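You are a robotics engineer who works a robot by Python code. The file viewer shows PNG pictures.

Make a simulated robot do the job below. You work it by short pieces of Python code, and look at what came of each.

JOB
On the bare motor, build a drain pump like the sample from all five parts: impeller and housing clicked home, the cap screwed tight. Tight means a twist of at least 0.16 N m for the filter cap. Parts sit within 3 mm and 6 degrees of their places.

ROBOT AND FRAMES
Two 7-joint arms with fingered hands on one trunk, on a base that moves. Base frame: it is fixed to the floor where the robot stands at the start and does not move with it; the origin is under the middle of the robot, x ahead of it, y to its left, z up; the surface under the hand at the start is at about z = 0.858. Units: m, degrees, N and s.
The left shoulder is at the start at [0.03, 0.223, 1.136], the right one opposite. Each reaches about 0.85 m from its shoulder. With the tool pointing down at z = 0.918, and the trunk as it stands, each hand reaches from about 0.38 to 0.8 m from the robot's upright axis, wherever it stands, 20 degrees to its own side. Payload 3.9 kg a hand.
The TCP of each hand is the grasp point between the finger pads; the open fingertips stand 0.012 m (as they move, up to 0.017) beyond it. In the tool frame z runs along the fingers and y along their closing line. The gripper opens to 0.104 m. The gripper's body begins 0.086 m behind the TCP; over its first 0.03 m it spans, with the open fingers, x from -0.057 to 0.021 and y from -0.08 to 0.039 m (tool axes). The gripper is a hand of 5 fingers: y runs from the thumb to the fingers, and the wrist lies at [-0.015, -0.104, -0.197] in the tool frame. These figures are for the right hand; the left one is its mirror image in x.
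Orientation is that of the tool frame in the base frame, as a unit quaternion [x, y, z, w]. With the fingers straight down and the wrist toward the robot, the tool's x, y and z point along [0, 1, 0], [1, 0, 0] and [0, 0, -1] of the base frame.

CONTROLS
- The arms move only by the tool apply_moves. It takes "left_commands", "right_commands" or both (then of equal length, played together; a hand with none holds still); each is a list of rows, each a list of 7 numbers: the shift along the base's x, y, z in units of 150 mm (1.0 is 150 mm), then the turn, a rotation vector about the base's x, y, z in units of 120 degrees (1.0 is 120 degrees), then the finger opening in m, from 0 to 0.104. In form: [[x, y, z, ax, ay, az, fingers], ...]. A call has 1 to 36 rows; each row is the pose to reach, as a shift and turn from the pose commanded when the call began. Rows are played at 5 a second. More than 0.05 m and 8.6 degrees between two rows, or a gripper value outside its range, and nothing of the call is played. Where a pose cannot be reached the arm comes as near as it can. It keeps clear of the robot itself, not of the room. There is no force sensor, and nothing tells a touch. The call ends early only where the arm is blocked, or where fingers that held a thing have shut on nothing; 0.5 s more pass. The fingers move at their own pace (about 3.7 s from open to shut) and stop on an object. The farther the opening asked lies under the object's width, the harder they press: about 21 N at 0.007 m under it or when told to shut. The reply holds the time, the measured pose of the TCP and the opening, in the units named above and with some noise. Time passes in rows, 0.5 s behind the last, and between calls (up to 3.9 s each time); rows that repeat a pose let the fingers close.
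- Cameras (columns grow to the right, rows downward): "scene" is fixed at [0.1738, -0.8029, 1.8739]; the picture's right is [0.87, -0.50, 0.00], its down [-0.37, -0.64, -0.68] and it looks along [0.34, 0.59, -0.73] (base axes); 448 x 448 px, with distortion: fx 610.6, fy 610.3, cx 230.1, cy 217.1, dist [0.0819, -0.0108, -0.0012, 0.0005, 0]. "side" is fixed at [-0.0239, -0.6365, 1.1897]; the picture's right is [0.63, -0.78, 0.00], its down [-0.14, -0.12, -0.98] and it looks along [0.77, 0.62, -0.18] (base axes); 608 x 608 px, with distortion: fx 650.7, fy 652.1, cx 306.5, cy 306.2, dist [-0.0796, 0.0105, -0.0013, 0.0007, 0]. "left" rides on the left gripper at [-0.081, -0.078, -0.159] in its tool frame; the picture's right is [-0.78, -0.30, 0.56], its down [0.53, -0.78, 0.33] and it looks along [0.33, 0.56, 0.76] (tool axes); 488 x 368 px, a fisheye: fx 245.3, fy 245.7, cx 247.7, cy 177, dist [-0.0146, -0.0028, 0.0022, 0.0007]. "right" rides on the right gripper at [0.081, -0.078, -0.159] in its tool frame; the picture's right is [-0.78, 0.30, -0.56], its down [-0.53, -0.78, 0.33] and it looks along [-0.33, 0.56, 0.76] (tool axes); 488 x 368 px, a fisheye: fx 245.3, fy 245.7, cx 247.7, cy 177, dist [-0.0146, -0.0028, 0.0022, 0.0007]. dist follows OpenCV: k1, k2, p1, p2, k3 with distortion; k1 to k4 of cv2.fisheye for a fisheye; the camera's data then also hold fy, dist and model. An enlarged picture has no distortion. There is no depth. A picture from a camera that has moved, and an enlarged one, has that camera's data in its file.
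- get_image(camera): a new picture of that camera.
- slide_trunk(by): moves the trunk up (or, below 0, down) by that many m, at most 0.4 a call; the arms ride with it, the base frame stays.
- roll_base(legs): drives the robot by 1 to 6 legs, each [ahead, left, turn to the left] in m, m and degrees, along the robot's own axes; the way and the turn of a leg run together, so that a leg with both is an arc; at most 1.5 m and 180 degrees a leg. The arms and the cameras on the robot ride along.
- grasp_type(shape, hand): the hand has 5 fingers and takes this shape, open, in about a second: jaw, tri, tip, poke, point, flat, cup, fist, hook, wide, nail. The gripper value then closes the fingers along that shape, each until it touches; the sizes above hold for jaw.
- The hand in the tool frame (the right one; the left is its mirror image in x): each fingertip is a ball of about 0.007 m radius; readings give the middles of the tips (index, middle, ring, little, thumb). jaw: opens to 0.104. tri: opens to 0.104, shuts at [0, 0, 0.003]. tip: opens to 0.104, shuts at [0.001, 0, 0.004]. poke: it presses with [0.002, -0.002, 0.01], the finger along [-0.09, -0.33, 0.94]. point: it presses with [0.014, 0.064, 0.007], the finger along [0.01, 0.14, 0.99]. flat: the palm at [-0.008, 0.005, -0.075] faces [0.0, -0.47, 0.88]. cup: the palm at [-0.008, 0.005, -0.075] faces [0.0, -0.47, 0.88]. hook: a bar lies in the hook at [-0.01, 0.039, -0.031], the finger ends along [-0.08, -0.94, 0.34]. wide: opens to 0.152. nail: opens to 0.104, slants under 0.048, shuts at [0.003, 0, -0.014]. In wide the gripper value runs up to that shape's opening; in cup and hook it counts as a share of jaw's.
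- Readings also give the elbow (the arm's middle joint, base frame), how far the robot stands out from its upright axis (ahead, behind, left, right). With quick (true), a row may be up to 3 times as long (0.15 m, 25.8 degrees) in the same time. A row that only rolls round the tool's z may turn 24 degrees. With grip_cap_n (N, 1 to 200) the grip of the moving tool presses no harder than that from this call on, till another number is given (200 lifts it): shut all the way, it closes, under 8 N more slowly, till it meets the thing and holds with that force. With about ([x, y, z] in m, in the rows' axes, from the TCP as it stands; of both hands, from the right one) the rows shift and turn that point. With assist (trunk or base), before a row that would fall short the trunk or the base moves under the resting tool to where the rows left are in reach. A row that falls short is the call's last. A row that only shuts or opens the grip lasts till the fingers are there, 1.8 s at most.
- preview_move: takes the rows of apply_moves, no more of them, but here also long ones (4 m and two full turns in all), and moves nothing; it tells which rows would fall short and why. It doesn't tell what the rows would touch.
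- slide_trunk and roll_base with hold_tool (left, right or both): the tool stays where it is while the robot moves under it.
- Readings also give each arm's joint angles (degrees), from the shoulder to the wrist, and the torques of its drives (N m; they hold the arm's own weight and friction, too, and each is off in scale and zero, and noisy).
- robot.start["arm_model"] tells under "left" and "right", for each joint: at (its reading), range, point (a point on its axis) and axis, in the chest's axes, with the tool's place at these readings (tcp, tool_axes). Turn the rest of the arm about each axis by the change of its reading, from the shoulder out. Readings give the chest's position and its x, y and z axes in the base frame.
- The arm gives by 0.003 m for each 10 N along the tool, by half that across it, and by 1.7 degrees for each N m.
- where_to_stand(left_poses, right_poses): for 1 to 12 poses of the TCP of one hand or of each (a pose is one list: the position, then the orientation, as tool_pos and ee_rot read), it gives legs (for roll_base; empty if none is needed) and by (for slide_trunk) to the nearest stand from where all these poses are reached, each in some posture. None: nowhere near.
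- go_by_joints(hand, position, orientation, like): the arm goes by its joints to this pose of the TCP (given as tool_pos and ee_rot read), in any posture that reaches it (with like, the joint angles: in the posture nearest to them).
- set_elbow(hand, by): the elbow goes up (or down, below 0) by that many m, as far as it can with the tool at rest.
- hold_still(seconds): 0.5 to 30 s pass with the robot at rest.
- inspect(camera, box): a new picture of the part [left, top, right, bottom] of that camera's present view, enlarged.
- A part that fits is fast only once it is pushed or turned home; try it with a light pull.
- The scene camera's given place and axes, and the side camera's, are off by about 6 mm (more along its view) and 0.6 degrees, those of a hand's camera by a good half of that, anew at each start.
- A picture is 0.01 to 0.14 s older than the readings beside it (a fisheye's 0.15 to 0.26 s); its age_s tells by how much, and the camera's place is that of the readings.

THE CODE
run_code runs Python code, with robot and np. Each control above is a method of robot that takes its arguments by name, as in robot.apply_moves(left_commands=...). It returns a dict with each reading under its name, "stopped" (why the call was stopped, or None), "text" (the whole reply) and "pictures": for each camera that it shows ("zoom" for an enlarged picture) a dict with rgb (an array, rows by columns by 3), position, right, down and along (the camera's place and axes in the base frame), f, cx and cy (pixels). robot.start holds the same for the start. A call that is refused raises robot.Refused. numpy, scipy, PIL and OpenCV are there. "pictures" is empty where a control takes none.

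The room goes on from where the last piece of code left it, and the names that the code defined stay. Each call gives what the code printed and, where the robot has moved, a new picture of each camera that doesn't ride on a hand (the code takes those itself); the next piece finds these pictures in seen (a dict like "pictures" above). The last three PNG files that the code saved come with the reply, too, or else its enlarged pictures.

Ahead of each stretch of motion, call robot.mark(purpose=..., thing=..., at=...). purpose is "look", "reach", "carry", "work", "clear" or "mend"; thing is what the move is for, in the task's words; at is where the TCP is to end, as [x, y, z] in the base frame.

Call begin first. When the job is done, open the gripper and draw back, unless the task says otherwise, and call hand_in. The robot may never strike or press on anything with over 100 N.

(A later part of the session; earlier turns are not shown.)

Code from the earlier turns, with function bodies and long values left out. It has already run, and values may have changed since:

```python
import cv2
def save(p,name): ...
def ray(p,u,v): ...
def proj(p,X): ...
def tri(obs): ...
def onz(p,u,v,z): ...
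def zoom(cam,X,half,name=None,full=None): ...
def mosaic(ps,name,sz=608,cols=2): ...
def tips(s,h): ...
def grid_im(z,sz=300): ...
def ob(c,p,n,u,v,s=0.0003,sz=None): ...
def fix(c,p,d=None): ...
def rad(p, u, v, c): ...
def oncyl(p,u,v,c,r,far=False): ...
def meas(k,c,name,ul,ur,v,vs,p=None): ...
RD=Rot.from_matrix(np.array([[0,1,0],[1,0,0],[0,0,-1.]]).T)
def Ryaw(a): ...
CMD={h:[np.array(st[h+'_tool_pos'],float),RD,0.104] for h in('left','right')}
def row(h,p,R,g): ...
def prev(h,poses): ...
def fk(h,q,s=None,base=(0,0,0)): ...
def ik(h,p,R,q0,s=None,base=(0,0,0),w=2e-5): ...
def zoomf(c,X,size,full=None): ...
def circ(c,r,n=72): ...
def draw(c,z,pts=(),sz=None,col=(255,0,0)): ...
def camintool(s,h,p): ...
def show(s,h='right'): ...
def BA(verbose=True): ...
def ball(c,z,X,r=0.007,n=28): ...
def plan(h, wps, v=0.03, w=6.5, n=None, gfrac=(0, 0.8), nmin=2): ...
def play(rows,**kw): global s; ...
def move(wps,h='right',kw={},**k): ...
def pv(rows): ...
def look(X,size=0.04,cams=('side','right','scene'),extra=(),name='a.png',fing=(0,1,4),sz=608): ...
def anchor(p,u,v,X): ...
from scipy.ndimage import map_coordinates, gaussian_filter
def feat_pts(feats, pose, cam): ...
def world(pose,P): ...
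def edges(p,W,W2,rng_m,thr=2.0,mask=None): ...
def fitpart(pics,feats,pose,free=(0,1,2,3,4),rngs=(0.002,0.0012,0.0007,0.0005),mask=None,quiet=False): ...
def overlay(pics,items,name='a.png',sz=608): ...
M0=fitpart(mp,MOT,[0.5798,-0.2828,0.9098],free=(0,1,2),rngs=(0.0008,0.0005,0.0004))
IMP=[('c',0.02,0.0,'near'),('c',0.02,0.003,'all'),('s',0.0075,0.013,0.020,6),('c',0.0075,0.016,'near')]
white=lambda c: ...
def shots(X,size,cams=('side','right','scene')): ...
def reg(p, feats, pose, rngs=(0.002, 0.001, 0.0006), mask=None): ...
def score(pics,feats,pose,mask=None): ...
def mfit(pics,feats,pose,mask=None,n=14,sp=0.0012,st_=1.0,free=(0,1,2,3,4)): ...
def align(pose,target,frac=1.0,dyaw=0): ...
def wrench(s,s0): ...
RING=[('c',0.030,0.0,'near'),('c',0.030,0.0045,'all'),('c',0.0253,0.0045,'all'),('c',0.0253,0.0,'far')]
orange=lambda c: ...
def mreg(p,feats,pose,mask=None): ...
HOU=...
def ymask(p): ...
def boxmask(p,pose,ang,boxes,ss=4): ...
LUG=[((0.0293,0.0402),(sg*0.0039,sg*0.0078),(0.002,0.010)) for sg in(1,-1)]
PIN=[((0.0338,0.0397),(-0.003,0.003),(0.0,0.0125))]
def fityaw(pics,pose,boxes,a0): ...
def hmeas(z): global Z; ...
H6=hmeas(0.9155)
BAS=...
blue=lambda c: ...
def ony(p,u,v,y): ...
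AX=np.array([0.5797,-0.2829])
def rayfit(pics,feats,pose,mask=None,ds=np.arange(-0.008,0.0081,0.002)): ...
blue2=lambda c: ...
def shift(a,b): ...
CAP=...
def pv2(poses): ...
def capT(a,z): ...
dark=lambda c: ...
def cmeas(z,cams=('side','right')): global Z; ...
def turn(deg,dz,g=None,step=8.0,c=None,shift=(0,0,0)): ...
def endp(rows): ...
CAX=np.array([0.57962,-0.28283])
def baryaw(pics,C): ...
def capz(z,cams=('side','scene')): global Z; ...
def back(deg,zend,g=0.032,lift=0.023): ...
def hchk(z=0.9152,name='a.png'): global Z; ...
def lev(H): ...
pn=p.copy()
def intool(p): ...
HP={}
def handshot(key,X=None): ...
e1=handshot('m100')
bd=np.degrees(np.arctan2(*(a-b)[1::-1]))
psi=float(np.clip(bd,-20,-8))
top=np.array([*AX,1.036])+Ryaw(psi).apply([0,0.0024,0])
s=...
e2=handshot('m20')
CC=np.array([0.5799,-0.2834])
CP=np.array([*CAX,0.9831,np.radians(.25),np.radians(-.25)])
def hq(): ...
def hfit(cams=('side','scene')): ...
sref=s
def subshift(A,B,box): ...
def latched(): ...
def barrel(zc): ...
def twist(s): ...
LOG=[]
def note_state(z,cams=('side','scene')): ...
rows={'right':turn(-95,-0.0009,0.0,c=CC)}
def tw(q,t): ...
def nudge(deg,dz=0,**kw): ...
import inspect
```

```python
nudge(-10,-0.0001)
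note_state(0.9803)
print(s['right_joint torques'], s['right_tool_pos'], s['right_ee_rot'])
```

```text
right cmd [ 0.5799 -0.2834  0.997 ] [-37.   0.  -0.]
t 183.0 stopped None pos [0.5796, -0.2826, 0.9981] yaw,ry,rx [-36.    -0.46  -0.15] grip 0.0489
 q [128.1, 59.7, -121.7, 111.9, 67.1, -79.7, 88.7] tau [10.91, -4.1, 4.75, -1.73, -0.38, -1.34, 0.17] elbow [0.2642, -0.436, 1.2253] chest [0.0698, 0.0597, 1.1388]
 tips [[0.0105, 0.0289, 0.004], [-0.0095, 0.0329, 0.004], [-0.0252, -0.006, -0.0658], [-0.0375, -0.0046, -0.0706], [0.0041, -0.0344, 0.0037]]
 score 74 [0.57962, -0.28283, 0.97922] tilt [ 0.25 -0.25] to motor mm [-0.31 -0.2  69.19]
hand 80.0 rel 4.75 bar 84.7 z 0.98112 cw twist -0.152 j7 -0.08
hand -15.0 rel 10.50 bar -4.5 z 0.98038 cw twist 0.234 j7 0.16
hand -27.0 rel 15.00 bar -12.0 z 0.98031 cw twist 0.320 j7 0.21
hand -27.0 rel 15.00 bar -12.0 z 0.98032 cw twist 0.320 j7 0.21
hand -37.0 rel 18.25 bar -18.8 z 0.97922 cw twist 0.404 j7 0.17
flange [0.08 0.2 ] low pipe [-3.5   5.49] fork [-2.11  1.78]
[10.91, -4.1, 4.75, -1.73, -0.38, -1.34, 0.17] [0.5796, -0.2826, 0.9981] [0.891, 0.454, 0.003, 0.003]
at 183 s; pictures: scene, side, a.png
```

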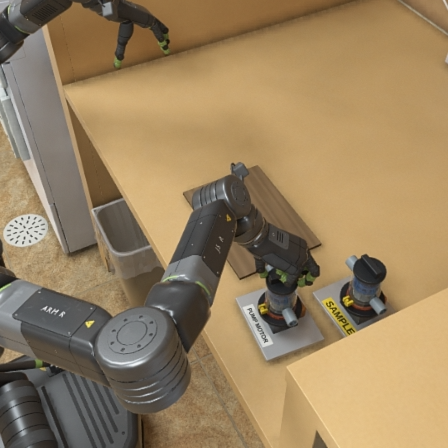

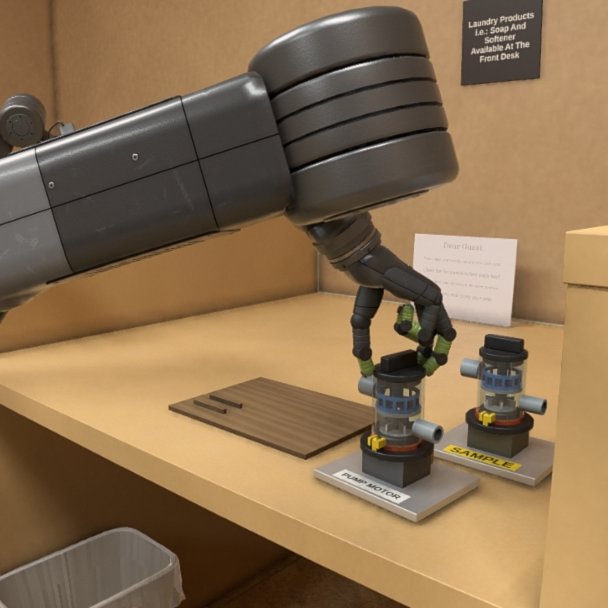

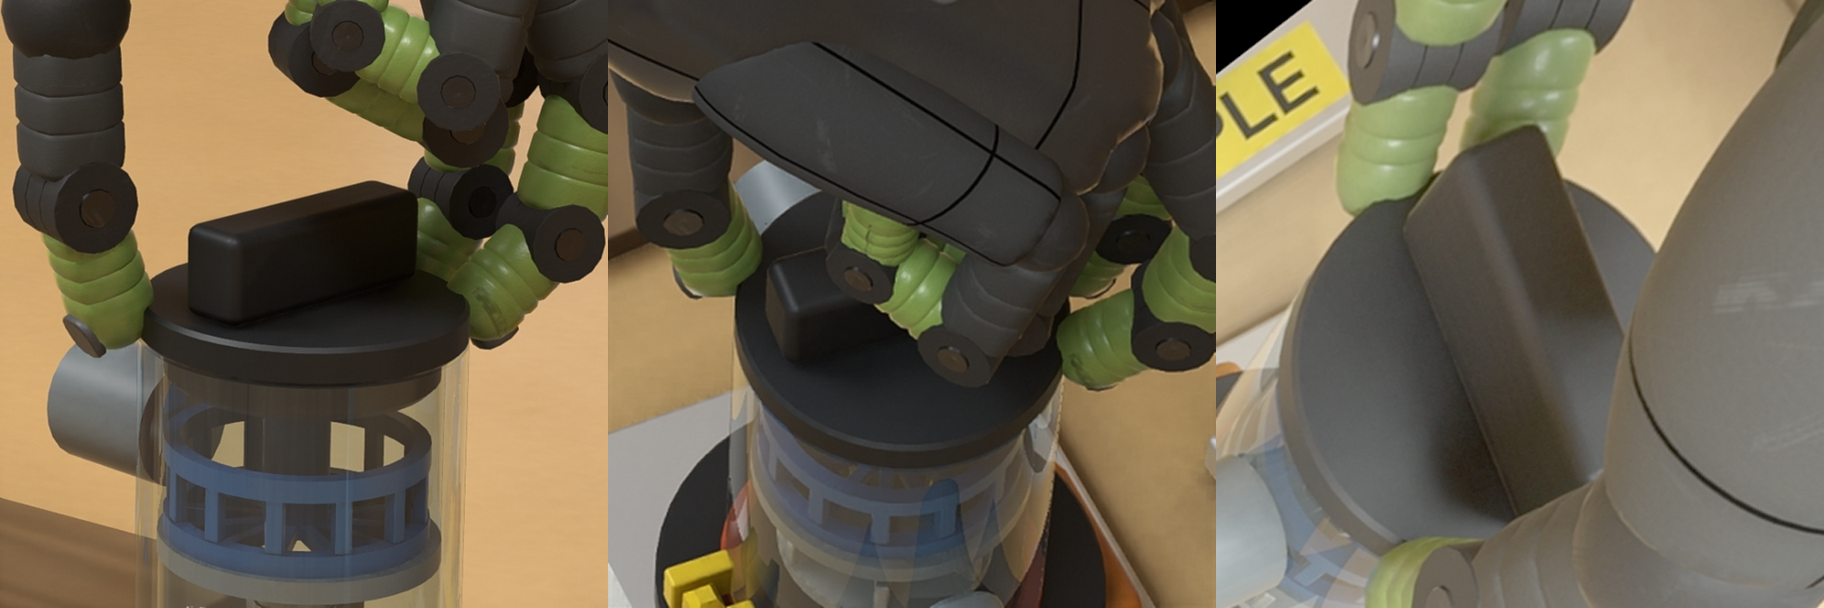

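```python
import types
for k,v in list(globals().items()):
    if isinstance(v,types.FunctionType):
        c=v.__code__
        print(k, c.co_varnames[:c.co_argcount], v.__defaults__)
print(H6, M0, AX, CC, CAX)
shots([0.5797,-0.2829,0.95],0.14,('side','scene','right'))
```

```text
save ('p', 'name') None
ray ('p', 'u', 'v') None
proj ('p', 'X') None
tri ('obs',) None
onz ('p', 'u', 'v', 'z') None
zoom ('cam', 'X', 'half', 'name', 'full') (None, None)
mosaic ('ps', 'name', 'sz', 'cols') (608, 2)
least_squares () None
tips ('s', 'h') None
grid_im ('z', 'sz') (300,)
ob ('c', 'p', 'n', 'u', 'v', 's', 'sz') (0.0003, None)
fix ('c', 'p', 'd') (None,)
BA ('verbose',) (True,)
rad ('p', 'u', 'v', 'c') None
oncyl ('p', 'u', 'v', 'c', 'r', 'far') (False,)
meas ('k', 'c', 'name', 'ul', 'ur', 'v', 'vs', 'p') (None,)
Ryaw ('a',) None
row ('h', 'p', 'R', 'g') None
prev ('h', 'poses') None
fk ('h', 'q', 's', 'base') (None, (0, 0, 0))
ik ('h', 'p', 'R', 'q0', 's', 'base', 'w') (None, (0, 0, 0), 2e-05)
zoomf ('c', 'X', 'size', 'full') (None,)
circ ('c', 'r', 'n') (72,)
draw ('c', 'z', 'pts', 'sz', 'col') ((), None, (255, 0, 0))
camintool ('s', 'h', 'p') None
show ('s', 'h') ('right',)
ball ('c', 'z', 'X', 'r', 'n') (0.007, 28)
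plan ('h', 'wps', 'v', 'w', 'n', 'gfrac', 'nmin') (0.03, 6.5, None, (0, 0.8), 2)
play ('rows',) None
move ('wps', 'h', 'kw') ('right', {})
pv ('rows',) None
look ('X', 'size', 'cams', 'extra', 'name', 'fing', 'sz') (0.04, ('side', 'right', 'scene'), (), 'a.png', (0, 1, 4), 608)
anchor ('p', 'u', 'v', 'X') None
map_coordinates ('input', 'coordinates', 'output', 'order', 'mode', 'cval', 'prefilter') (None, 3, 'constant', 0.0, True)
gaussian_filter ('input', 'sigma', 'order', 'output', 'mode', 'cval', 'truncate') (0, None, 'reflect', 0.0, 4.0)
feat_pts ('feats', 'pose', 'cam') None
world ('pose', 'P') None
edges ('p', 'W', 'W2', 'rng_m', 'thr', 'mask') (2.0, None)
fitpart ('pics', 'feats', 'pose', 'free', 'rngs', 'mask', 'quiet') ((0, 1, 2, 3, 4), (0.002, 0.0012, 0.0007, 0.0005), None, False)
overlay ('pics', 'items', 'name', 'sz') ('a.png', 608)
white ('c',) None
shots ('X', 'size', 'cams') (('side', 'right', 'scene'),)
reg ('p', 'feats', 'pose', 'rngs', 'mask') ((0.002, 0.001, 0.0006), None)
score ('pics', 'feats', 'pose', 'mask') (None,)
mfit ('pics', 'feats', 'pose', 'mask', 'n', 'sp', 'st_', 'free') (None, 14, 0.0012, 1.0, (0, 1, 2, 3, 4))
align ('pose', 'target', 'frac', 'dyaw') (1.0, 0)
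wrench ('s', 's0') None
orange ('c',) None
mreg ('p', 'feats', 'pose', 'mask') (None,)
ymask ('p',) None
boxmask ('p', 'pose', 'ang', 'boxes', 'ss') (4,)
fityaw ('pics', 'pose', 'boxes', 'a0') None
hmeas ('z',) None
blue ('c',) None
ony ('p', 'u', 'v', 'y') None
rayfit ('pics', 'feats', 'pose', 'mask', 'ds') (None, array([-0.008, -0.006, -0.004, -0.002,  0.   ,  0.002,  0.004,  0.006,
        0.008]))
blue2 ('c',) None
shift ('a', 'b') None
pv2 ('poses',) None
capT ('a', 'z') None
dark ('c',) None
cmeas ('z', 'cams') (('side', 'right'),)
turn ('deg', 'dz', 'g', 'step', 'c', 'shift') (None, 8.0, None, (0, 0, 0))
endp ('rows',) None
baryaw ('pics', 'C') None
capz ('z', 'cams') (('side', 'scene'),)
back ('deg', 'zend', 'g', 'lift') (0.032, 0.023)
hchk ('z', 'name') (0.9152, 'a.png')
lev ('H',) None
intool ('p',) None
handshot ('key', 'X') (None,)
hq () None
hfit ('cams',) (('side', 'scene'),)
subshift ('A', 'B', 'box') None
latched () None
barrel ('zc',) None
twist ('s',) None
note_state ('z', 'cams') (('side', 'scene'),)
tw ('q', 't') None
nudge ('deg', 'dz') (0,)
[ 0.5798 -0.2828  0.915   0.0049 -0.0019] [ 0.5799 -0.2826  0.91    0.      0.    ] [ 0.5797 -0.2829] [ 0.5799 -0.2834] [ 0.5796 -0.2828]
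at 183 s; pictures: 783_zoom.png, 785_zoom.png, 787_zoom.png
```

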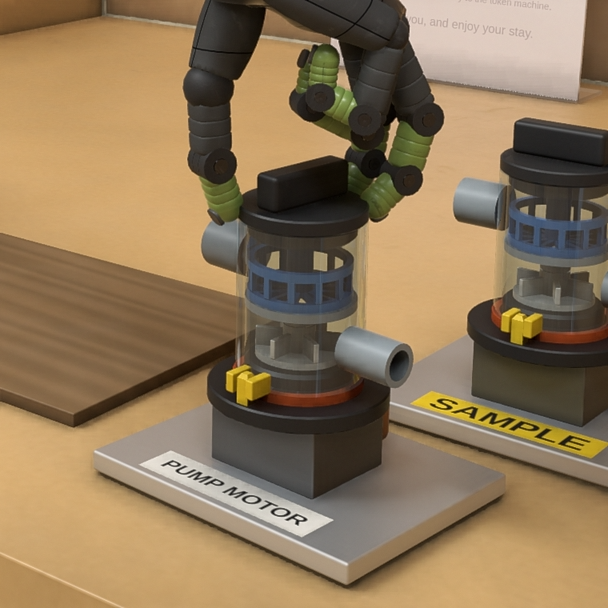

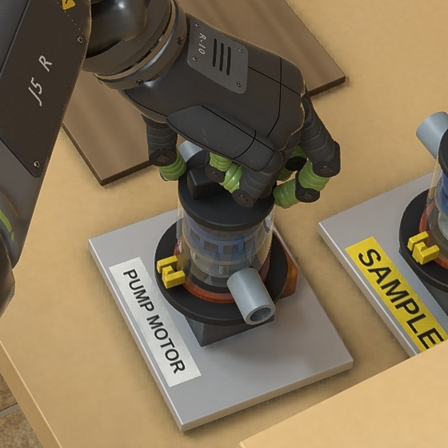

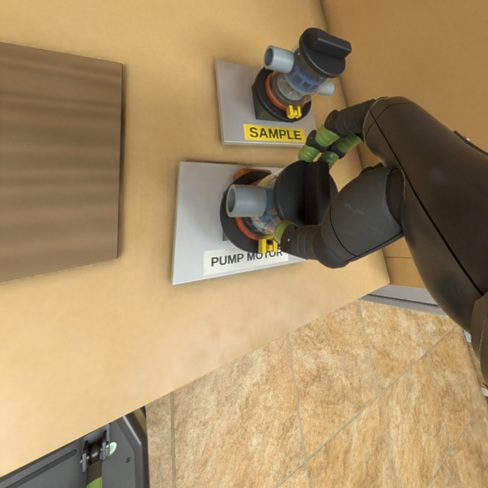

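```python
r=hchk(0.9142)
print(r)
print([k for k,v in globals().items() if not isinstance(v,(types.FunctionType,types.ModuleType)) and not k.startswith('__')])
print(HOU)
print(CAP)
print(IMP)
print(BAS)
print(RING)
```

```text
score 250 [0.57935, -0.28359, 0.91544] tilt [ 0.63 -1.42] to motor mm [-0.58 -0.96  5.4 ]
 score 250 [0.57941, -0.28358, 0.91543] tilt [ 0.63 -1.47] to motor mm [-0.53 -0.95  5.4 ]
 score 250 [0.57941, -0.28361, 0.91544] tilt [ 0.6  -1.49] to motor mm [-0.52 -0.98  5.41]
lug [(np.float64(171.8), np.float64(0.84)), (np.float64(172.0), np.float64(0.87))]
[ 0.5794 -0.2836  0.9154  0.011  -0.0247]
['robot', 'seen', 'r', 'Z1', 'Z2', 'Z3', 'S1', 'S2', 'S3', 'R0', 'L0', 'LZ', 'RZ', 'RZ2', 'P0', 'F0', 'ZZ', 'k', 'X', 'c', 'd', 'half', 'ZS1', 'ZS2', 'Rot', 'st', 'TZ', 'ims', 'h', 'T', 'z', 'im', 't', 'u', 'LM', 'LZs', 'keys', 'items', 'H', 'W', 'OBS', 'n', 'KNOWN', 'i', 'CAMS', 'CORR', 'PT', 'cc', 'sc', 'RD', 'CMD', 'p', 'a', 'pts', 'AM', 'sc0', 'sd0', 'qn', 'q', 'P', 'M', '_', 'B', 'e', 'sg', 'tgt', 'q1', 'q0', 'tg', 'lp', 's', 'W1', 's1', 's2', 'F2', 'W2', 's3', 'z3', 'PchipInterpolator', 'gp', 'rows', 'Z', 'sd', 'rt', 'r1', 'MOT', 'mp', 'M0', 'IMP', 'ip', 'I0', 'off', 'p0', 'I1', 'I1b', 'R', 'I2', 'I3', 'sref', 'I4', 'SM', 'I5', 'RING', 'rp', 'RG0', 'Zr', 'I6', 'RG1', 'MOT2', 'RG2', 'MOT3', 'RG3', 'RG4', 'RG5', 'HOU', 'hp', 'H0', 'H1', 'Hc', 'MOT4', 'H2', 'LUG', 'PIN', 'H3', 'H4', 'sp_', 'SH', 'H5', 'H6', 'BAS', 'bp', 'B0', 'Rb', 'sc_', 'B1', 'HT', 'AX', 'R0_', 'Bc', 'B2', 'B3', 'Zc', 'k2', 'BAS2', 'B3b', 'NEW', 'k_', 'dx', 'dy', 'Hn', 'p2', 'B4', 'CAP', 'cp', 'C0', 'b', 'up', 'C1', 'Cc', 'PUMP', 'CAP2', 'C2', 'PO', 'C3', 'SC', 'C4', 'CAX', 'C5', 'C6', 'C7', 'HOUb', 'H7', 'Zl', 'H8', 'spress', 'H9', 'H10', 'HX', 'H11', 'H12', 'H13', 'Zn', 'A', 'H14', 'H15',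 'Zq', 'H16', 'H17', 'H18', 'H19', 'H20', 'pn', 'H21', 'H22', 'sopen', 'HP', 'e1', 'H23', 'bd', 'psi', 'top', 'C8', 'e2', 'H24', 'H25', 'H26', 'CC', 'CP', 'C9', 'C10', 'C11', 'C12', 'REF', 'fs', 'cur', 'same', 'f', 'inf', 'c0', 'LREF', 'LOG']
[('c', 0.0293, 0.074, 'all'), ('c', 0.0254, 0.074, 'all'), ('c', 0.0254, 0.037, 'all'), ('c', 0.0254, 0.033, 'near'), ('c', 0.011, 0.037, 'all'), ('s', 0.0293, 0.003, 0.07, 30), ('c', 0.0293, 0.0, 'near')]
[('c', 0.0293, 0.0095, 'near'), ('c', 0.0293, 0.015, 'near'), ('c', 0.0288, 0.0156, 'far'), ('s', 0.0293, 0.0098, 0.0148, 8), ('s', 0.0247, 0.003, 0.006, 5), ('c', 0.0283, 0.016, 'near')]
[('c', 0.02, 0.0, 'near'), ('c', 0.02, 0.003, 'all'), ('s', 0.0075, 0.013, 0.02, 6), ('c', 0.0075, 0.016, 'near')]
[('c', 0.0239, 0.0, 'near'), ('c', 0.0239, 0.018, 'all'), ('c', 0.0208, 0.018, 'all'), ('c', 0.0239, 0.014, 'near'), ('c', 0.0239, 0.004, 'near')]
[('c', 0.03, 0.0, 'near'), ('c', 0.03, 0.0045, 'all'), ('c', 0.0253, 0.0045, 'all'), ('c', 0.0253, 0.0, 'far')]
at 183 s; pictures: a.png
```

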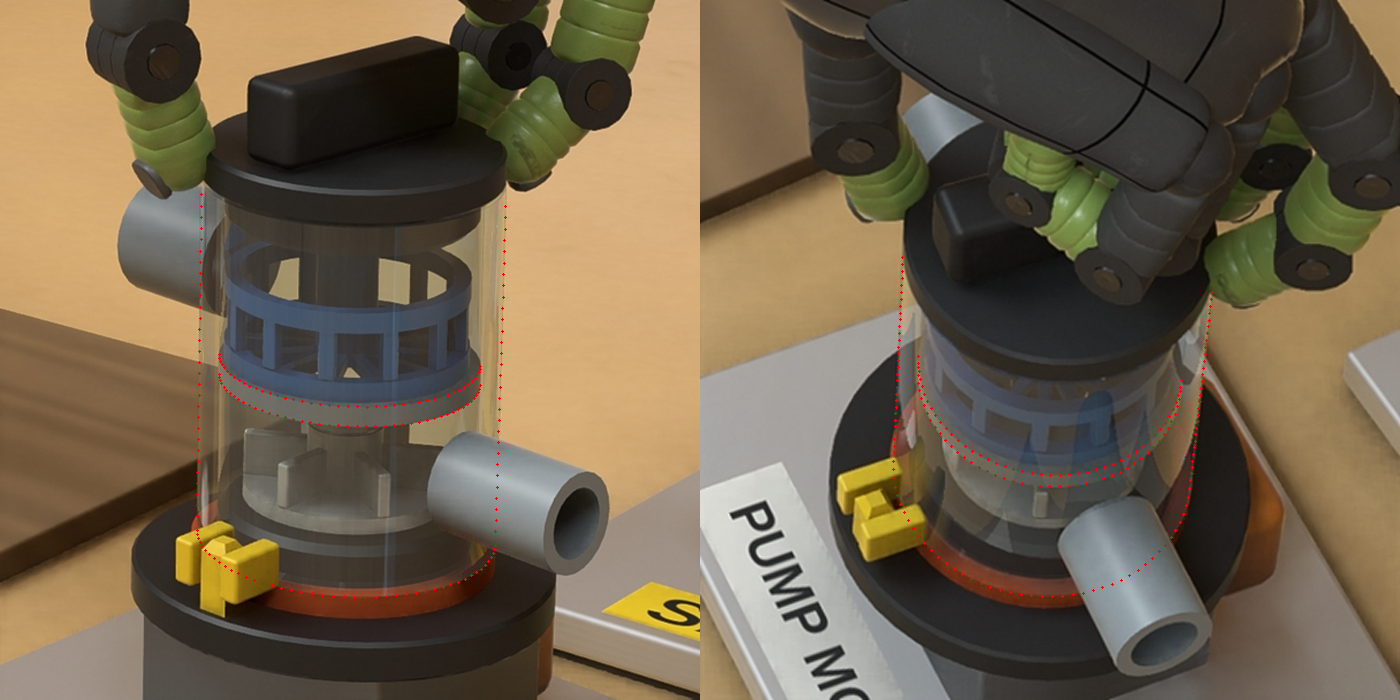

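```python
np.set_printoptions(precision=4,suppress=True,linewidth=160)
for k in ['H%d'%i for i in range(0,27)]+['HX','HP','Hc','Hn','HT']:
    print(k, globals().get(k))
print('bd',bd,'psi',psi,'top',top,'pn',pn,'e1',e1,'e2',e2,'CP',CP)
for nm in ('spress','sopen','sref'):
    ss=globals()[nm]
    print(nm,{k:v for k,v in ss.items() if k.startswith('right') or k=='clock'})
print(LUG,PIN)
import os,glob
print(os.getcwd(), len(os.listdir('.')), sorted(os.listdir('.'))[:20])
```

```text
ray([[[183, 149,  95],
        [183, 149,  95],
        [182, 148,  95],
        ...,
        [ 67,  57,  44],
        [ 67,  56,  43],
        [ 68,  57,  45]],

       [[182, 149,  95],
        [182, 149,  95],
        [180, 147,  94],
        ...,
        [ 68,  58,  45],
        [ 67,  57,  44],
        [ 66,  57,  44]],

       [[180, 146,  93],
        [182, 148,  95],
        [179, 147,  93],
        ...,
        [ 69,  59,  46],
        [ 68,  59,  45],
        [ 67,  58,  45]],

       ...,

       [[202, 172, 126],
        [204, 175, 128],
        [201, 172, 125],
        ...,
        [147, 110,  67],
        [146, 110,  66],
        [146, 111,  66]],

       [[205, 175, 127],
        [204, 174, 127],
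        [201, 173, 125],
        ...,
        [144, 108,  64],
        [146, 110,  66],
        [145, 109,  65]],

       [[207, 177, 129],
        [206, 177, 128],
        [202, 174, 125],
        ...,
        [145, 109,  65],
        [146, 110,  65],
        [145, 109,  64]]], shape=(488, 488, 3), dtype=uint8), '_g': array([[[216.1228, 195.1531, 155.8526],
        [215.8438, 194.8868, 155.69  ],
        [215.058 , 194.1768, 155.0598],
        ...,
        [131.1615, 120.6564, 105.7734],
        [131.189 , 120.662 , 106.1416],
        [131.2198, 120.6935, 106.4794]],

       [[215.7405, 194.8509, 155.6047],
        [215.4954, 194.6683, 155.4766],
        [214.7732, 194.0455, 154.8761],
        ...,
        [131.4743, 121.2714, 106.2816],
        [131.2838, 121.2128, 106.5082],
        [131.0141, 121.0688, 106.5296]],

       [[215.3877, 194.5328, 155.3141],
        [215.1936, 194.4721, 155.2567],
        [214.5433, 193.9911, 154.758 ],
        ...,
        [131.7792, 121.8858, 106.6985],
        [131.4966, 121.7251, 106.7551],
        [130.9944, 121.33  , 106.3686]],

       ...,

       [[227.9354, 210.4991, 179.9247],
        [227.6524, 210.5018, 179.7038],
        [226.8508, 210.0481, 178.9322],
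        ...,
        [192.9773, 167.3145, 129.6558],
        [193.3175, 167.8976, 129.7613],
        [193.289 , 168.1226, 129.5936]],

       [[228.7517, 211.4438, 180.4515],
        [228.2469, 211.1952, 180.0495],
        [227.3359, 210.5843, 179.2465],
        ...,
        [192.4852, 166.8077, 128.9017],
        [192.9676, 167.4197, 129.245 ],
        [193.0103, 167.5812, 129.1833]],

       [[229.3986, 212.1949, 180.9181],
        [228.7285, 211.7775, 180.3236],
        [227.705 , 210.9899, 179.4386],
        ...,
        [192.2496, 166.594 , 128.3849],
        [192.8181, 167.2273, 128.8028],
        [192.8755, 167.3153, 128.7098]]], shape=(488, 488, 3))}, {'position': array([ 0.5356, -0.1795,  1.1433]), 'right': array([ 0.0167, -0.8315,  0.5553]), 'down': array([-0.9147, -0.237 , -0.3273]), 'along': array([ 0.4038, -0.5025, -0.7645]), 'f': 749.8, 'cx': 235.4, 'cy': 82.2, 'age_s': 0.183, 'rgb': array([[[183, 149,  95],
        [183, 149,  95],
        [182, 148,  95],
        ...,
        [ 67,  57,  44],
        [ 67,  56,  43],
        [ 68,  57,  45]],

       [[182, 149,  95],
        [182, 149,  95],
        [180, 147,  94],
        ...,
        [ 68,  58,  45],
        [ 67,  57,  44],
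        [ 66,  57,  44]],

       [[180, 146,  93],
        [182, 148,  95],
        [179, 147,  93],
        ...,
        [ 69,  59,  46],
        [ 68,  59,  45],
        [ 67,  58,  45]],

       ...,

       [[202, 172, 126],
        [204, 175, 128],
        [201, 172, 125],
        ...,
        [147, 110,  67],
        [146, 110,  66],
        [146, 111,  66]],

       [[205, 175, 127],
        [204, 174, 127],
        [201, 173, 125],
        ...,
        [144, 108,  64],
        [146, 110,  66],
        [145, 109,  65]],

       [[207, 177, 129],
        [206, 177, 128],
        [202, 174, 125],
        ...,
        [145, 109,  65],
        [146, 110,  65],
        [145, 109,  64]]], shape=(488, 488, 3), dtype=uint8), '_g': array([[[216.1228, 195.1531, 155.8526],
        [215.8438, 194.8868, 155.69  ],
        [215.058 , 194.1768, 155.0598],
        ...,
        [131.1615, 120.6564, 105.7734],
        [131.189 , 120.662 , 106.1416],
        [131.2198, 120.6935, 106.4794]],

       [[215.7405, 194.8509, 155.6047],
        [215.4954, 194.6683, 155.4766],
        [214.7732, 194.0455, 154.8761],
        ...,
        [131.4743, 121.2714, 106.2816],
        [131.2838, 121.2128, 106.5082],
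        [131.0141, 121.0688, 106.5296]],

       [[215.3877, 194.5328, 155.3141],
        [215.1936, 194.4721, 155.2567],
        [214.5433, 193.9911, 154.758 ],
        ...,
        [131.7792, 121.8858, 106.6985],
        [131.4966, 121.7251, 106.7551],
        [130.9944, 121.33  , 106.3686]],

       ...,

       [[227.9354, 210.4991, 179.9247],
        [227.6524, 210.5018, 179.7038],
        [226.8508, 210.0481, 178.9322],
        ...,
        [192.9773, 167.3145, 129.6558],
        [193.3175, 167.8976, 129.7613],
        [193.289 , 168.1226, 129.5936]],

       [[228.7517, 211.4438, 180.4515],
        [228.2469, 211.1952, 180.0495],
        [227.3359, 210.5843, 179.2465],
        ...,
        [192.4852, 166.8077, 128.9017],
        [192.9676, 167.4197, 129.245 ],
        [193.0103, 167.5812, 129.1833]],

       [[229.3986, 212.1949, 180.9181],
        [228.7285, 211.7775, 180.3236],
        [227.705 , 210.9899, 179.4386],
        ...,
        [192.2496, 166.594 , 128.3849],
        [192.8181, 167.2273, 128.8028],
        [192.8755, 167.3153, 128.7098]]], shape=(488, 488, 3))}, [array([ 0.582 , -0.2837,  0.984 ]), Rotation.from_matrix(array([[ 0.3393,  0.9407,  0.    ],
                            [ 0.9407, -0.3393, -0.    ],
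                            [-0.    ,  0.    , -1.    ]]))])}
Hc [ 0.7141 -0.0457  0.8666  0.      0.    ]
Hn [ 0.5798 -0.2829  0.915   0.0026 -0.0026]
HT [ 0.5796 -0.2831  0.989 ]
bd -19.83248370026005 psi -19.83248370026005 top [ 0.582  -0.2837  1.036 ] pn [ 0.5862 -0.29    1.0129] e1 [-0.0016  0.001  -0.0002] e2 [-0.0001  0.0015  0.0043] CP [ 0.5796 -0.2828  0.9831  0.0044 -0.0044]
spress {'clock': 113.1, 'right_tool_pos': [0.585, -0.2905, 1.0118], 'right_ee_rot': [0.996, -0.089, 0.004, 0.0], 'right_grip_width': 0.0035, 'right_shape': 'jaw', 'right_fingertips': [[0.0066, 0.007, 0.0045], [-0.0112, 0.0063, 0.0038], [-0.0267, 0.0036, 0.0003], [-0.0423, 0.0041, -0.0122], [0.0002, -0.0154, 0.002]], 'right_joint angles': [121.6, 40.4, -119.5, 87.1, 86.8, -108.8, 137.8], 'right_joint torques': [6.22, -2.68, 2.24, 0.69, 1.12, 0.89, -0.17], 'right_elbow': [0.3431, -0.3631, 1.2491], "right joints allow a turn about the tool's z of": [60.0, -280.0]}
sopen {'clock': 133.9, 'right_tool_pos': [0.5845, -0.2899, 1.012], 'right_ee_rot': [0.996, -0.09, -0.012, 0.006], 'right_grip_width': 0.0355, 'right_shape': 'jaw', 'right_fingertips': [[0.0058, 0.0252, 0.0044], [-0.0106, 0.0246, 0.0037], [-0.0278, 0.0251, 0.0006], [-0.0425, 0.027, -0.0121], [0.0007, -0.0266, 0.0027]], 'right_joint angles': [123.6, 38.3, -123.5, 85.4, 89.8, -108.0, 136.5], 'right_joint torques': [14.95, -3.31, 4.84, -2.3, -0.56, -0.68, -0.04], 'right_elbow': [0.3463, -0.3547, 1.2583], "right joints allow a turn about the tool's z of": [60.0, -250.0]}
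sref {'clock': 174.9, 'right_tool_pos': [0.5791, -0.2832, 0.9979], 'right_ee_rot': [0.089, 0.996, 0.002, -0.001], 'right_grip_width': 0.0766, 'right_shape': 'tri', 'right_fingertips': [[0.0074, 0.0437, 0.0044], [-0.0078, 0.0441, 0.0035], [-0.0252, -0.0061, -0.0557], [-0.0374, -0.0093, -0.0615], [0.0004, -0.0448, 0.0033]], 'right_joint angles': [112.9, 61.2, -107.3, 76.0, 133.3, -77.1, -69.7], 'right_joint torques': [12.71, -2.98, 6.4, -0.3, 0.54, 0.3, -0.04], 'right_elbow': [0.2738, -0.4397, 1.1863], "right joints allow a turn about the tool's z of": [240.0, -100.0]}
[((0.0293, 0.0402), (0.0039, 0.0078), (0.002, 0.01)), ((0.0293, 0.0402), (-0.0039, -0.0078), (0.002, 0.01))] [((0.0338, 0.0397), (-0.003, 0.003), (0.0, 0.0125))]
/workdir/runs/start0 10 ['.link', '.mark', '.new', '.shown', 'a.png', 'b.png', 'c.png', 'now.json', 'pics', 'printed.txt']
at 183 s; pictures: none, as the robot has not moved
```

```python
for k in ['H%d'%i for i in range(0,27)]+['HX']:
    print(k, globals().get(k))
print(list(HP.keys()))
for k,v in HP.items():
    try: print(k, v[-1][0])
    except Exception as e: print(k,e)
```

```text
H0 [ 0.7144 -0.0455  0.8666  0.0032 -0.0046]
H1 [ 0.7141 -0.0457  0.8666  0.0037 -0.004 ]
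H2 [ 0.581  -0.2827  0.9401 -0.0035 -0.0026]
H3 [ 0.5787 -0.282   0.9245  0.0015 -0.0059]
H4 [ 0.5792 -0.2832  0.9168  0.0036 -0.0056]
H5 [ 0.5798 -0.2828  0.915   0.0047 -0.0021]
H6 [ 0.5798 -0.2828  0.915   0.0049 -0.0019]
H7 [ 0.5798 -0.2828  0.9162 -0.0476 -0.0022]
H8 [ 0.5793 -0.2827  0.9146 -0.0005  0.0023]
H9 [ 0.5802 -0.2816  0.9155 -0.011   0.0055]
H10 [ 0.5768 -0.2807  0.9297  0.0262  0.0212]
H11 [ 0.5812 -0.2814  0.9261  0.0209 -0.013 ]
H12 [ 0.5791 -0.2828  0.9168  0.0094 -0.0025]
H13 [ 0.5801 -0.282   0.9147  0.0025 -0.0015]
H14 [ 0.58   -0.2821  0.9152  0.0162  0.0004]
H15 [ 0.5807 -0.2824  0.9718  0.0068 -0.0215]
H16 [ 0.5804 -0.2832  0.9245 -0.0095 -0.003 ]
H17 [ 0.5826 -0.2825  0.9241  0.0045 -0.019 ]
H18 [ 0.5821 -0.2831  0.9241 -0.0124 -0.0237]
H19 [ 0.5795 -0.2846  0.9242 -0.0091 -0.0082]
H20 [ 0.5796 -0.2828  0.9161 -0.0009 -0.0017]
H21 [ 0.5792 -0.283   0.9147 -0.0002 -0.0008]
H22 [ 0.5792 -0.283   0.9147 -0.001   0.0002]
H23 [ 0.5793 -0.283   0.9146 -0.0011  0.0018]
H24 [ 0.5791 -0.2827  0.9163 -0.0012 -0.0091]
H25 [ 0.5795 -0.2829  0.915   0.0006  0.0006]
H26 [ 0.5796 -0.283   0.915  -0.0004 -0.001 ]
HX [ 0.5798 -0.2828]
['m100', 'm20']
m100 [ 0.5867 -0.2899  1.0114]
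m20 [ 0.582  -0.2837  0.984 ]
at 183 s; pictures: none, as the robot has not moved
```

```python
rs=[robot.get_image(camera='side') for _ in range(6)]
print([k for k in rs[0].keys()])
if 'right_tool_pos' in rs[0]:
    for r_ in rs: print(r_['right_tool_pos'], r_.get('right_joint torques'), r_.get('clock'))
print(tips(s,'right'))
T_=np.array(tips(s,'right'))
for i in (0,1,4):
    print(i,'r',np.linalg.norm(T_[i,:2]-AX),'z',T_[i,2])
print('wrench',wrench(s,sref))
ps=[]
for i in (4,1):
    ps+=shots(T_[i]+[0,0,-0.003],0.025,('side','scene','right'))
mosaic(ps,'a.png',500,3)
```

```text
['stopped', 'text', 'taken', 'pictures']
[[ 0.6092 -0.2911  0.9944]
 [ 0.6007 -0.3096  0.9943]
 [ 0.5594 -0.2993  1.0638]
 [ 0.5533 -0.31    1.0686]
 [ 0.5542 -0.2591  0.9941]]
0 r 0.030603288448067825 z 0.9943608940865887
1 r 0.03397344410213813 z 0.9943407343889842
4 r 0.034891528934728536 z 0.994133279400809
dtau [-1.8  -1.12 -1.65 -1.43 -0.92 -1.64  0.21] force by hand [ 0.4 -7.7 -1.2]
wrench None
Traceback (most recent call last):
  File "code109", line 13, in <module>
    mosaic(ps,'a.png',500,3)
    ~~~~~~^^^^^^^^^^^^^^^^^^
  File "code6", line 12, in mosaic
    ims=[cv2.resize(np.asarray(p['rgb'] if isinstance(p,dict) else p).astype(np.uint8),(sz,sz),interpolation=cv2.INTER_CUBIC) for p in ps]
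                    ~~~~~~~~~~~~~~~~~~~~~~~~~~~~~~~~~~~~~~~~~~~~~~~~~~~~~~~~^^^^^^^^^^
ValueError: invalid literal for int() with base 10: np.str_('side')
at 183 s; pictures: 805_zoom.png, 807_zoom.png, 809_zoom.png
```

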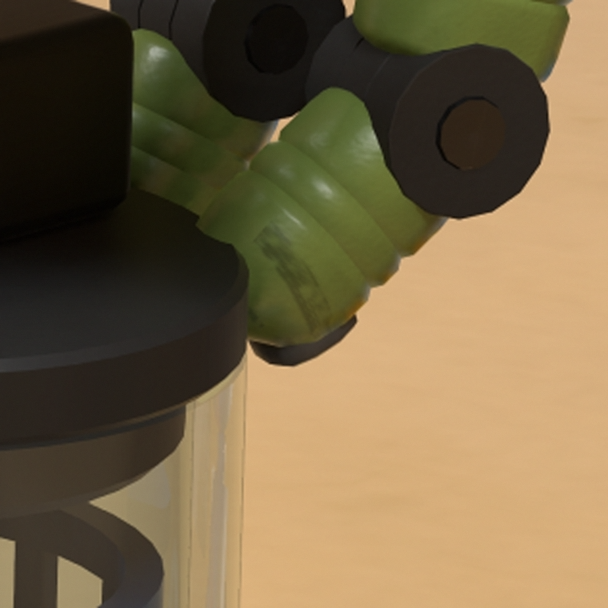

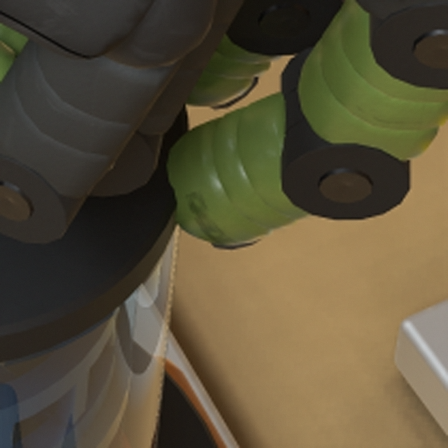

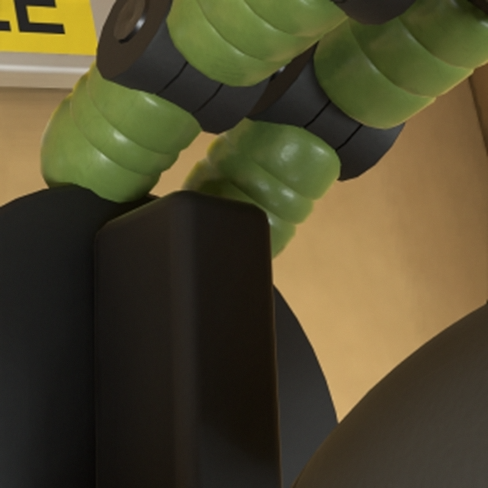

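```python
am=robot.start['arm_model']['right']
print(type(am), list(am.keys()) if isinstance(am,dict) else len(am))
print(am)
import dis
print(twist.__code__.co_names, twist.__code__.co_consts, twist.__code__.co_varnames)
```

```text
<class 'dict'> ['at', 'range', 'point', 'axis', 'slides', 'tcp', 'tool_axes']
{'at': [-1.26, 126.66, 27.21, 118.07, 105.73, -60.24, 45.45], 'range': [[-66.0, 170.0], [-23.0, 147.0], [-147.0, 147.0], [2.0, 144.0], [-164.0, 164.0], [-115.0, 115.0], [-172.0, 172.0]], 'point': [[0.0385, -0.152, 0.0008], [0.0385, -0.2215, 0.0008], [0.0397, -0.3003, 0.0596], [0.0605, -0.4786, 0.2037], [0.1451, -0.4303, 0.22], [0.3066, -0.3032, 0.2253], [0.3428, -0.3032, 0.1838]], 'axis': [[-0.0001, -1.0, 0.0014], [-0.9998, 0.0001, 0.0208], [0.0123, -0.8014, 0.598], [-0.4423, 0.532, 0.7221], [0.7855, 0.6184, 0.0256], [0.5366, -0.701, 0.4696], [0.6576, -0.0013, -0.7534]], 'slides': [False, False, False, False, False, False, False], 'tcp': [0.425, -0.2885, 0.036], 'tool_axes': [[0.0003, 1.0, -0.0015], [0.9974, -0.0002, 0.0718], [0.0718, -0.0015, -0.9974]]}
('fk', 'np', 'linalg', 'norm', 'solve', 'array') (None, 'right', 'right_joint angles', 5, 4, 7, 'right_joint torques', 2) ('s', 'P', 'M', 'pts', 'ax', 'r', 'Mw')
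at 183 s; pictures: none, as the robot has not moved
```

```python
def JT(ss,X):
    P_,M_,pts_,ax_=fk('right',ss['right_joint angles'],ss)
    pts_=np.array(pts_);ax_=np.array(ax_)
    return np.hstack([np.cross(ax_,np.array(X)-pts_),ax_]),P_,pts_,ax_
try:
    J,P_,pts_,ax_=JT(s,[0,0,0])
    print('fk',P_,'meas',s['right_tool_pos'])
    off_=np.array(P_)-np.array(s['right_tool_pos'])
    J,_,_,_=JT(s,np.array([0.5797,-0.2829,0.993])+off_)
    print(J)
    J0,P0_,_,_=JT(sref,[0,0,0]); J0,_,_,_=JT(sref,np.array([0.5797,-0.2829,0.993])+np.array(P0_)-np.array(sref['right_tool_pos']))
    print(J0)
except Exception as e:
    import traceback;traceback.print_exc()
print(LOG)
```

```text
fk [ 0.579  -0.2803  0.9995] meas [0.5796, -0.2826, 0.9981]
[[ 0.1428  0.001   0.4702  0.0019 -1.      0.0016]
 [-0.0984 -0.3096 -0.0665  0.5606 -0.0003 -0.8281]
 [ 0.1567  0.1935  0.3556  0.4195 -0.8621  0.2842]
 [-0.2112  0.2778 -0.0996 -0.1018  0.2664  0.9585]
 [-0.1519  0.125  -0.1026  0.6804  0.7215 -0.1283]
 [ 0.1284  0.1843  0.0142  0.629  -0.4851  0.6075]
 [ 0.0319  0.024   0.009   0.4917 -0.357  -0.7942]]
[[ 0.1401  0.0007  0.4704  0.0019 -1.      0.001 ]
 [-0.1128 -0.4002 -0.0383  0.3226 -0.0003 -0.9465]
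 [ 0.1412  0.1377  0.3573  0.4577 -0.8753  0.1563]
 [-0.1838  0.2873 -0.0534 -0.0616  0.1441  0.9877]
 [-0.0505  0.1964  0.1019  0.9713  0.2363  0.0262]
 [ 0.2212  0.0397  0.0259  0.2094 -0.7981 -0.565 ]
 [-0.0353  0.018   0.0087  0.1071  0.593  -0.798 ]]
[(np.float64(80.0), np.float64(4.75), np.float64(84.7), np.float64(0.98112), np.float64(-0.152), -0.08), (np.float64(-15.0), np.float64(10.5), np.float64(-4.5), np.float64(0.98038), np.float64(0.234), 0.16), (np.float64(-27.0), np.float64(15.0), np.float64(-12.0), np.float64(0.98031), np.float64(0.32), 0.21), (np.float64(-27.0), np.float64(15.0), np.float64(-12.0), np.float64(0.98032), np.float64(0.32), 0.21), (np.float64(-37.0), np.float64(18.25), np.float64(-18.8), np.float64(0.97922), np.float64(0.404), 0.17)]
at 183 s; pictures: none, as the robot has not moved
```

```python
GP=np.array([0.5824,-0.2839,0.984]); gy=-19.0
robot.mark(purpose='mend',thing='housing',at=GP.tolist())
p0_=CMD['right'][0].copy()
rows=[row('right',p0_,Ryaw(-37),0.078)]
for f_ in (0.2,0.55,0.85,1.0):
    rows.append(row('right',p0_+(GP-p0_)*np.array([f_,f_,f_**2]),Ryaw(-37+(gy+37)*f_),0.078))
print(np.round(rows,4))
pv(rows)
play({'right':rows})
latched()
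H27=hchk(0.9147)
```

```text
[[ 0.      0.      0.     -0.     -0.      0.      0.078 ]
 [ 0.0033 -0.0007 -0.0035 -0.     -0.      0.03    0.078 ]
 [ 0.0092 -0.0018 -0.0262 -0.     -0.      0.0825  0.078 ]
 [ 0.0142 -0.0028 -0.0626 -0.     -0.      0.1275  0.078 ]
 [ 0.0167 -0.0033 -0.0867 -0.     -0.      0.15    0.078 ]]
Traceback (most recent call last):
  File "code112", line 8, in <module>
    pv(rows)
    ~~^^^^^^
  File "code22", line 30, in pv
    t=robot.preview_move(**{h+'_commands':[[float(x) for x in r] for r in rs] for h,rs in rows.items()})['text']; print([l for l in t.split('\n') if 'fingertips' not in l]); return 'short' not in t
                                                                                          ^^^^^^^^^^
AttributeError: 'list' object has no attribute 'items'
at 183 s; pictures: none, as the robot has not moved
```

```python
if pv({'right':rows}):
    play({'right':rows})
    latched()
    H27=hchk(0.9147)
```

```text
['every row is in reach']
right cmd [ 0.5824 -0.2839  0.984 ] [-19.   0.  -0.]
t 185.5 stopped None pos [0.5821, -0.2841, 0.9834] yaw,ry,rx [-19.06   0.16   0.03] grip 0.0786
 q [128.5, 64.5, -123.7, 111.9, 67.7, -67.6, 70.5] tau [11.31, -5.04, 6.69, -0.85, -0.82, 0.13, 0.04] elbow [0.2434, -0.4548, 1.2139] chest [0.0695, 0.0588, 1.1383]
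 tips [[0.0093, 0.0465, 0.0037], [-0.0092, 0.0458, 0.0036], [-0.0251, -0.0069, -0.0554], [-0.0377, -0.0074, -0.0622], [0.0004, -0.0472, 0.003]]
flange [0.09 0.13] low pipe [-2.96 -2.94] fork [-3.11 -4.59]
 score 235 [0.57936, -0.28373, 0.91606] tilt [-0.59  0.02] to motor mm [-0.58 -1.1   6.03]
 score 235 [0.57936, -0.28322, 0.9161] tilt [-0.05  0.04] to motor mm [-0.57 -0.59  6.06]
 score 233 [0.57919, -0.2832, 0.91603] tilt [-0.08  0.26] to motor mm [-0.75 -0.57  6.  ]
lug [(np.float64(170.4), np.float64(0.84)), (np.float64(171.2), np.float64(0.88))]
at 185 s; pictures: scene, side, a.png
```

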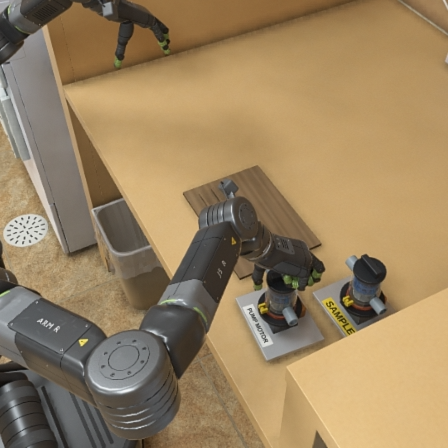

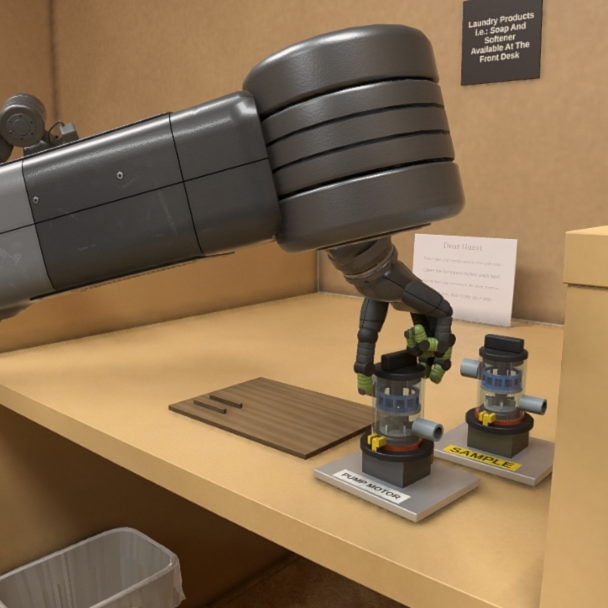

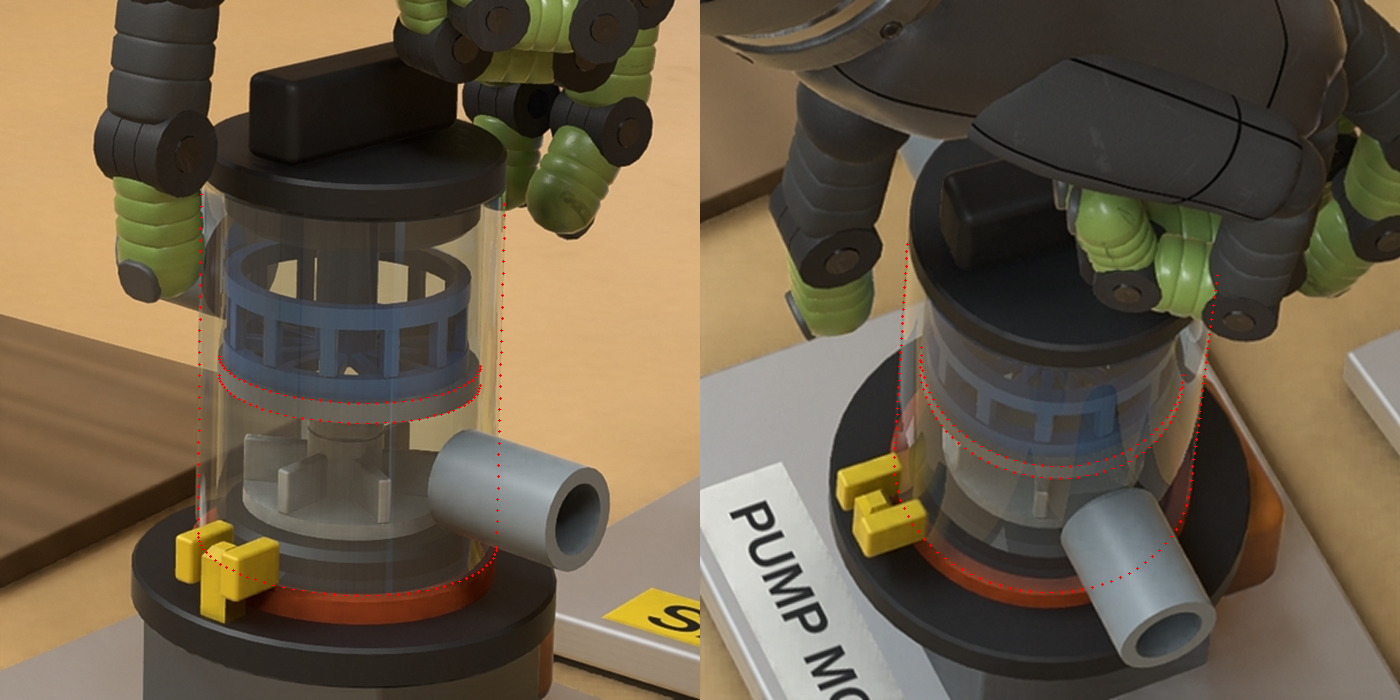

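```python
A1=shots([0.5797,-0.2829,0.918],0.05,('side','scene','right'))
A2=shots([0.726,-0.344,0.918],0.05,('side','scene','right'))
print(type(A1), list(A1.keys()))
mosaic([A1[c] for c in A1]+[A2[c] for c in A2],'a.png',608,3)
A3=shots([0.5797,-0.2829,1.0],0.06,('side','scene','right'))
mosaic([A3[c] for c in A3],'b.png',608,3)
latched()
```

```text
<class 'dict'> ['side', 'scene', 'right']
flange [0.08 0.14] low pipe [-2.96 -2.97] fork [-3.11 -4.6 ]
at 185 s; pictures: a.png, b.png
```

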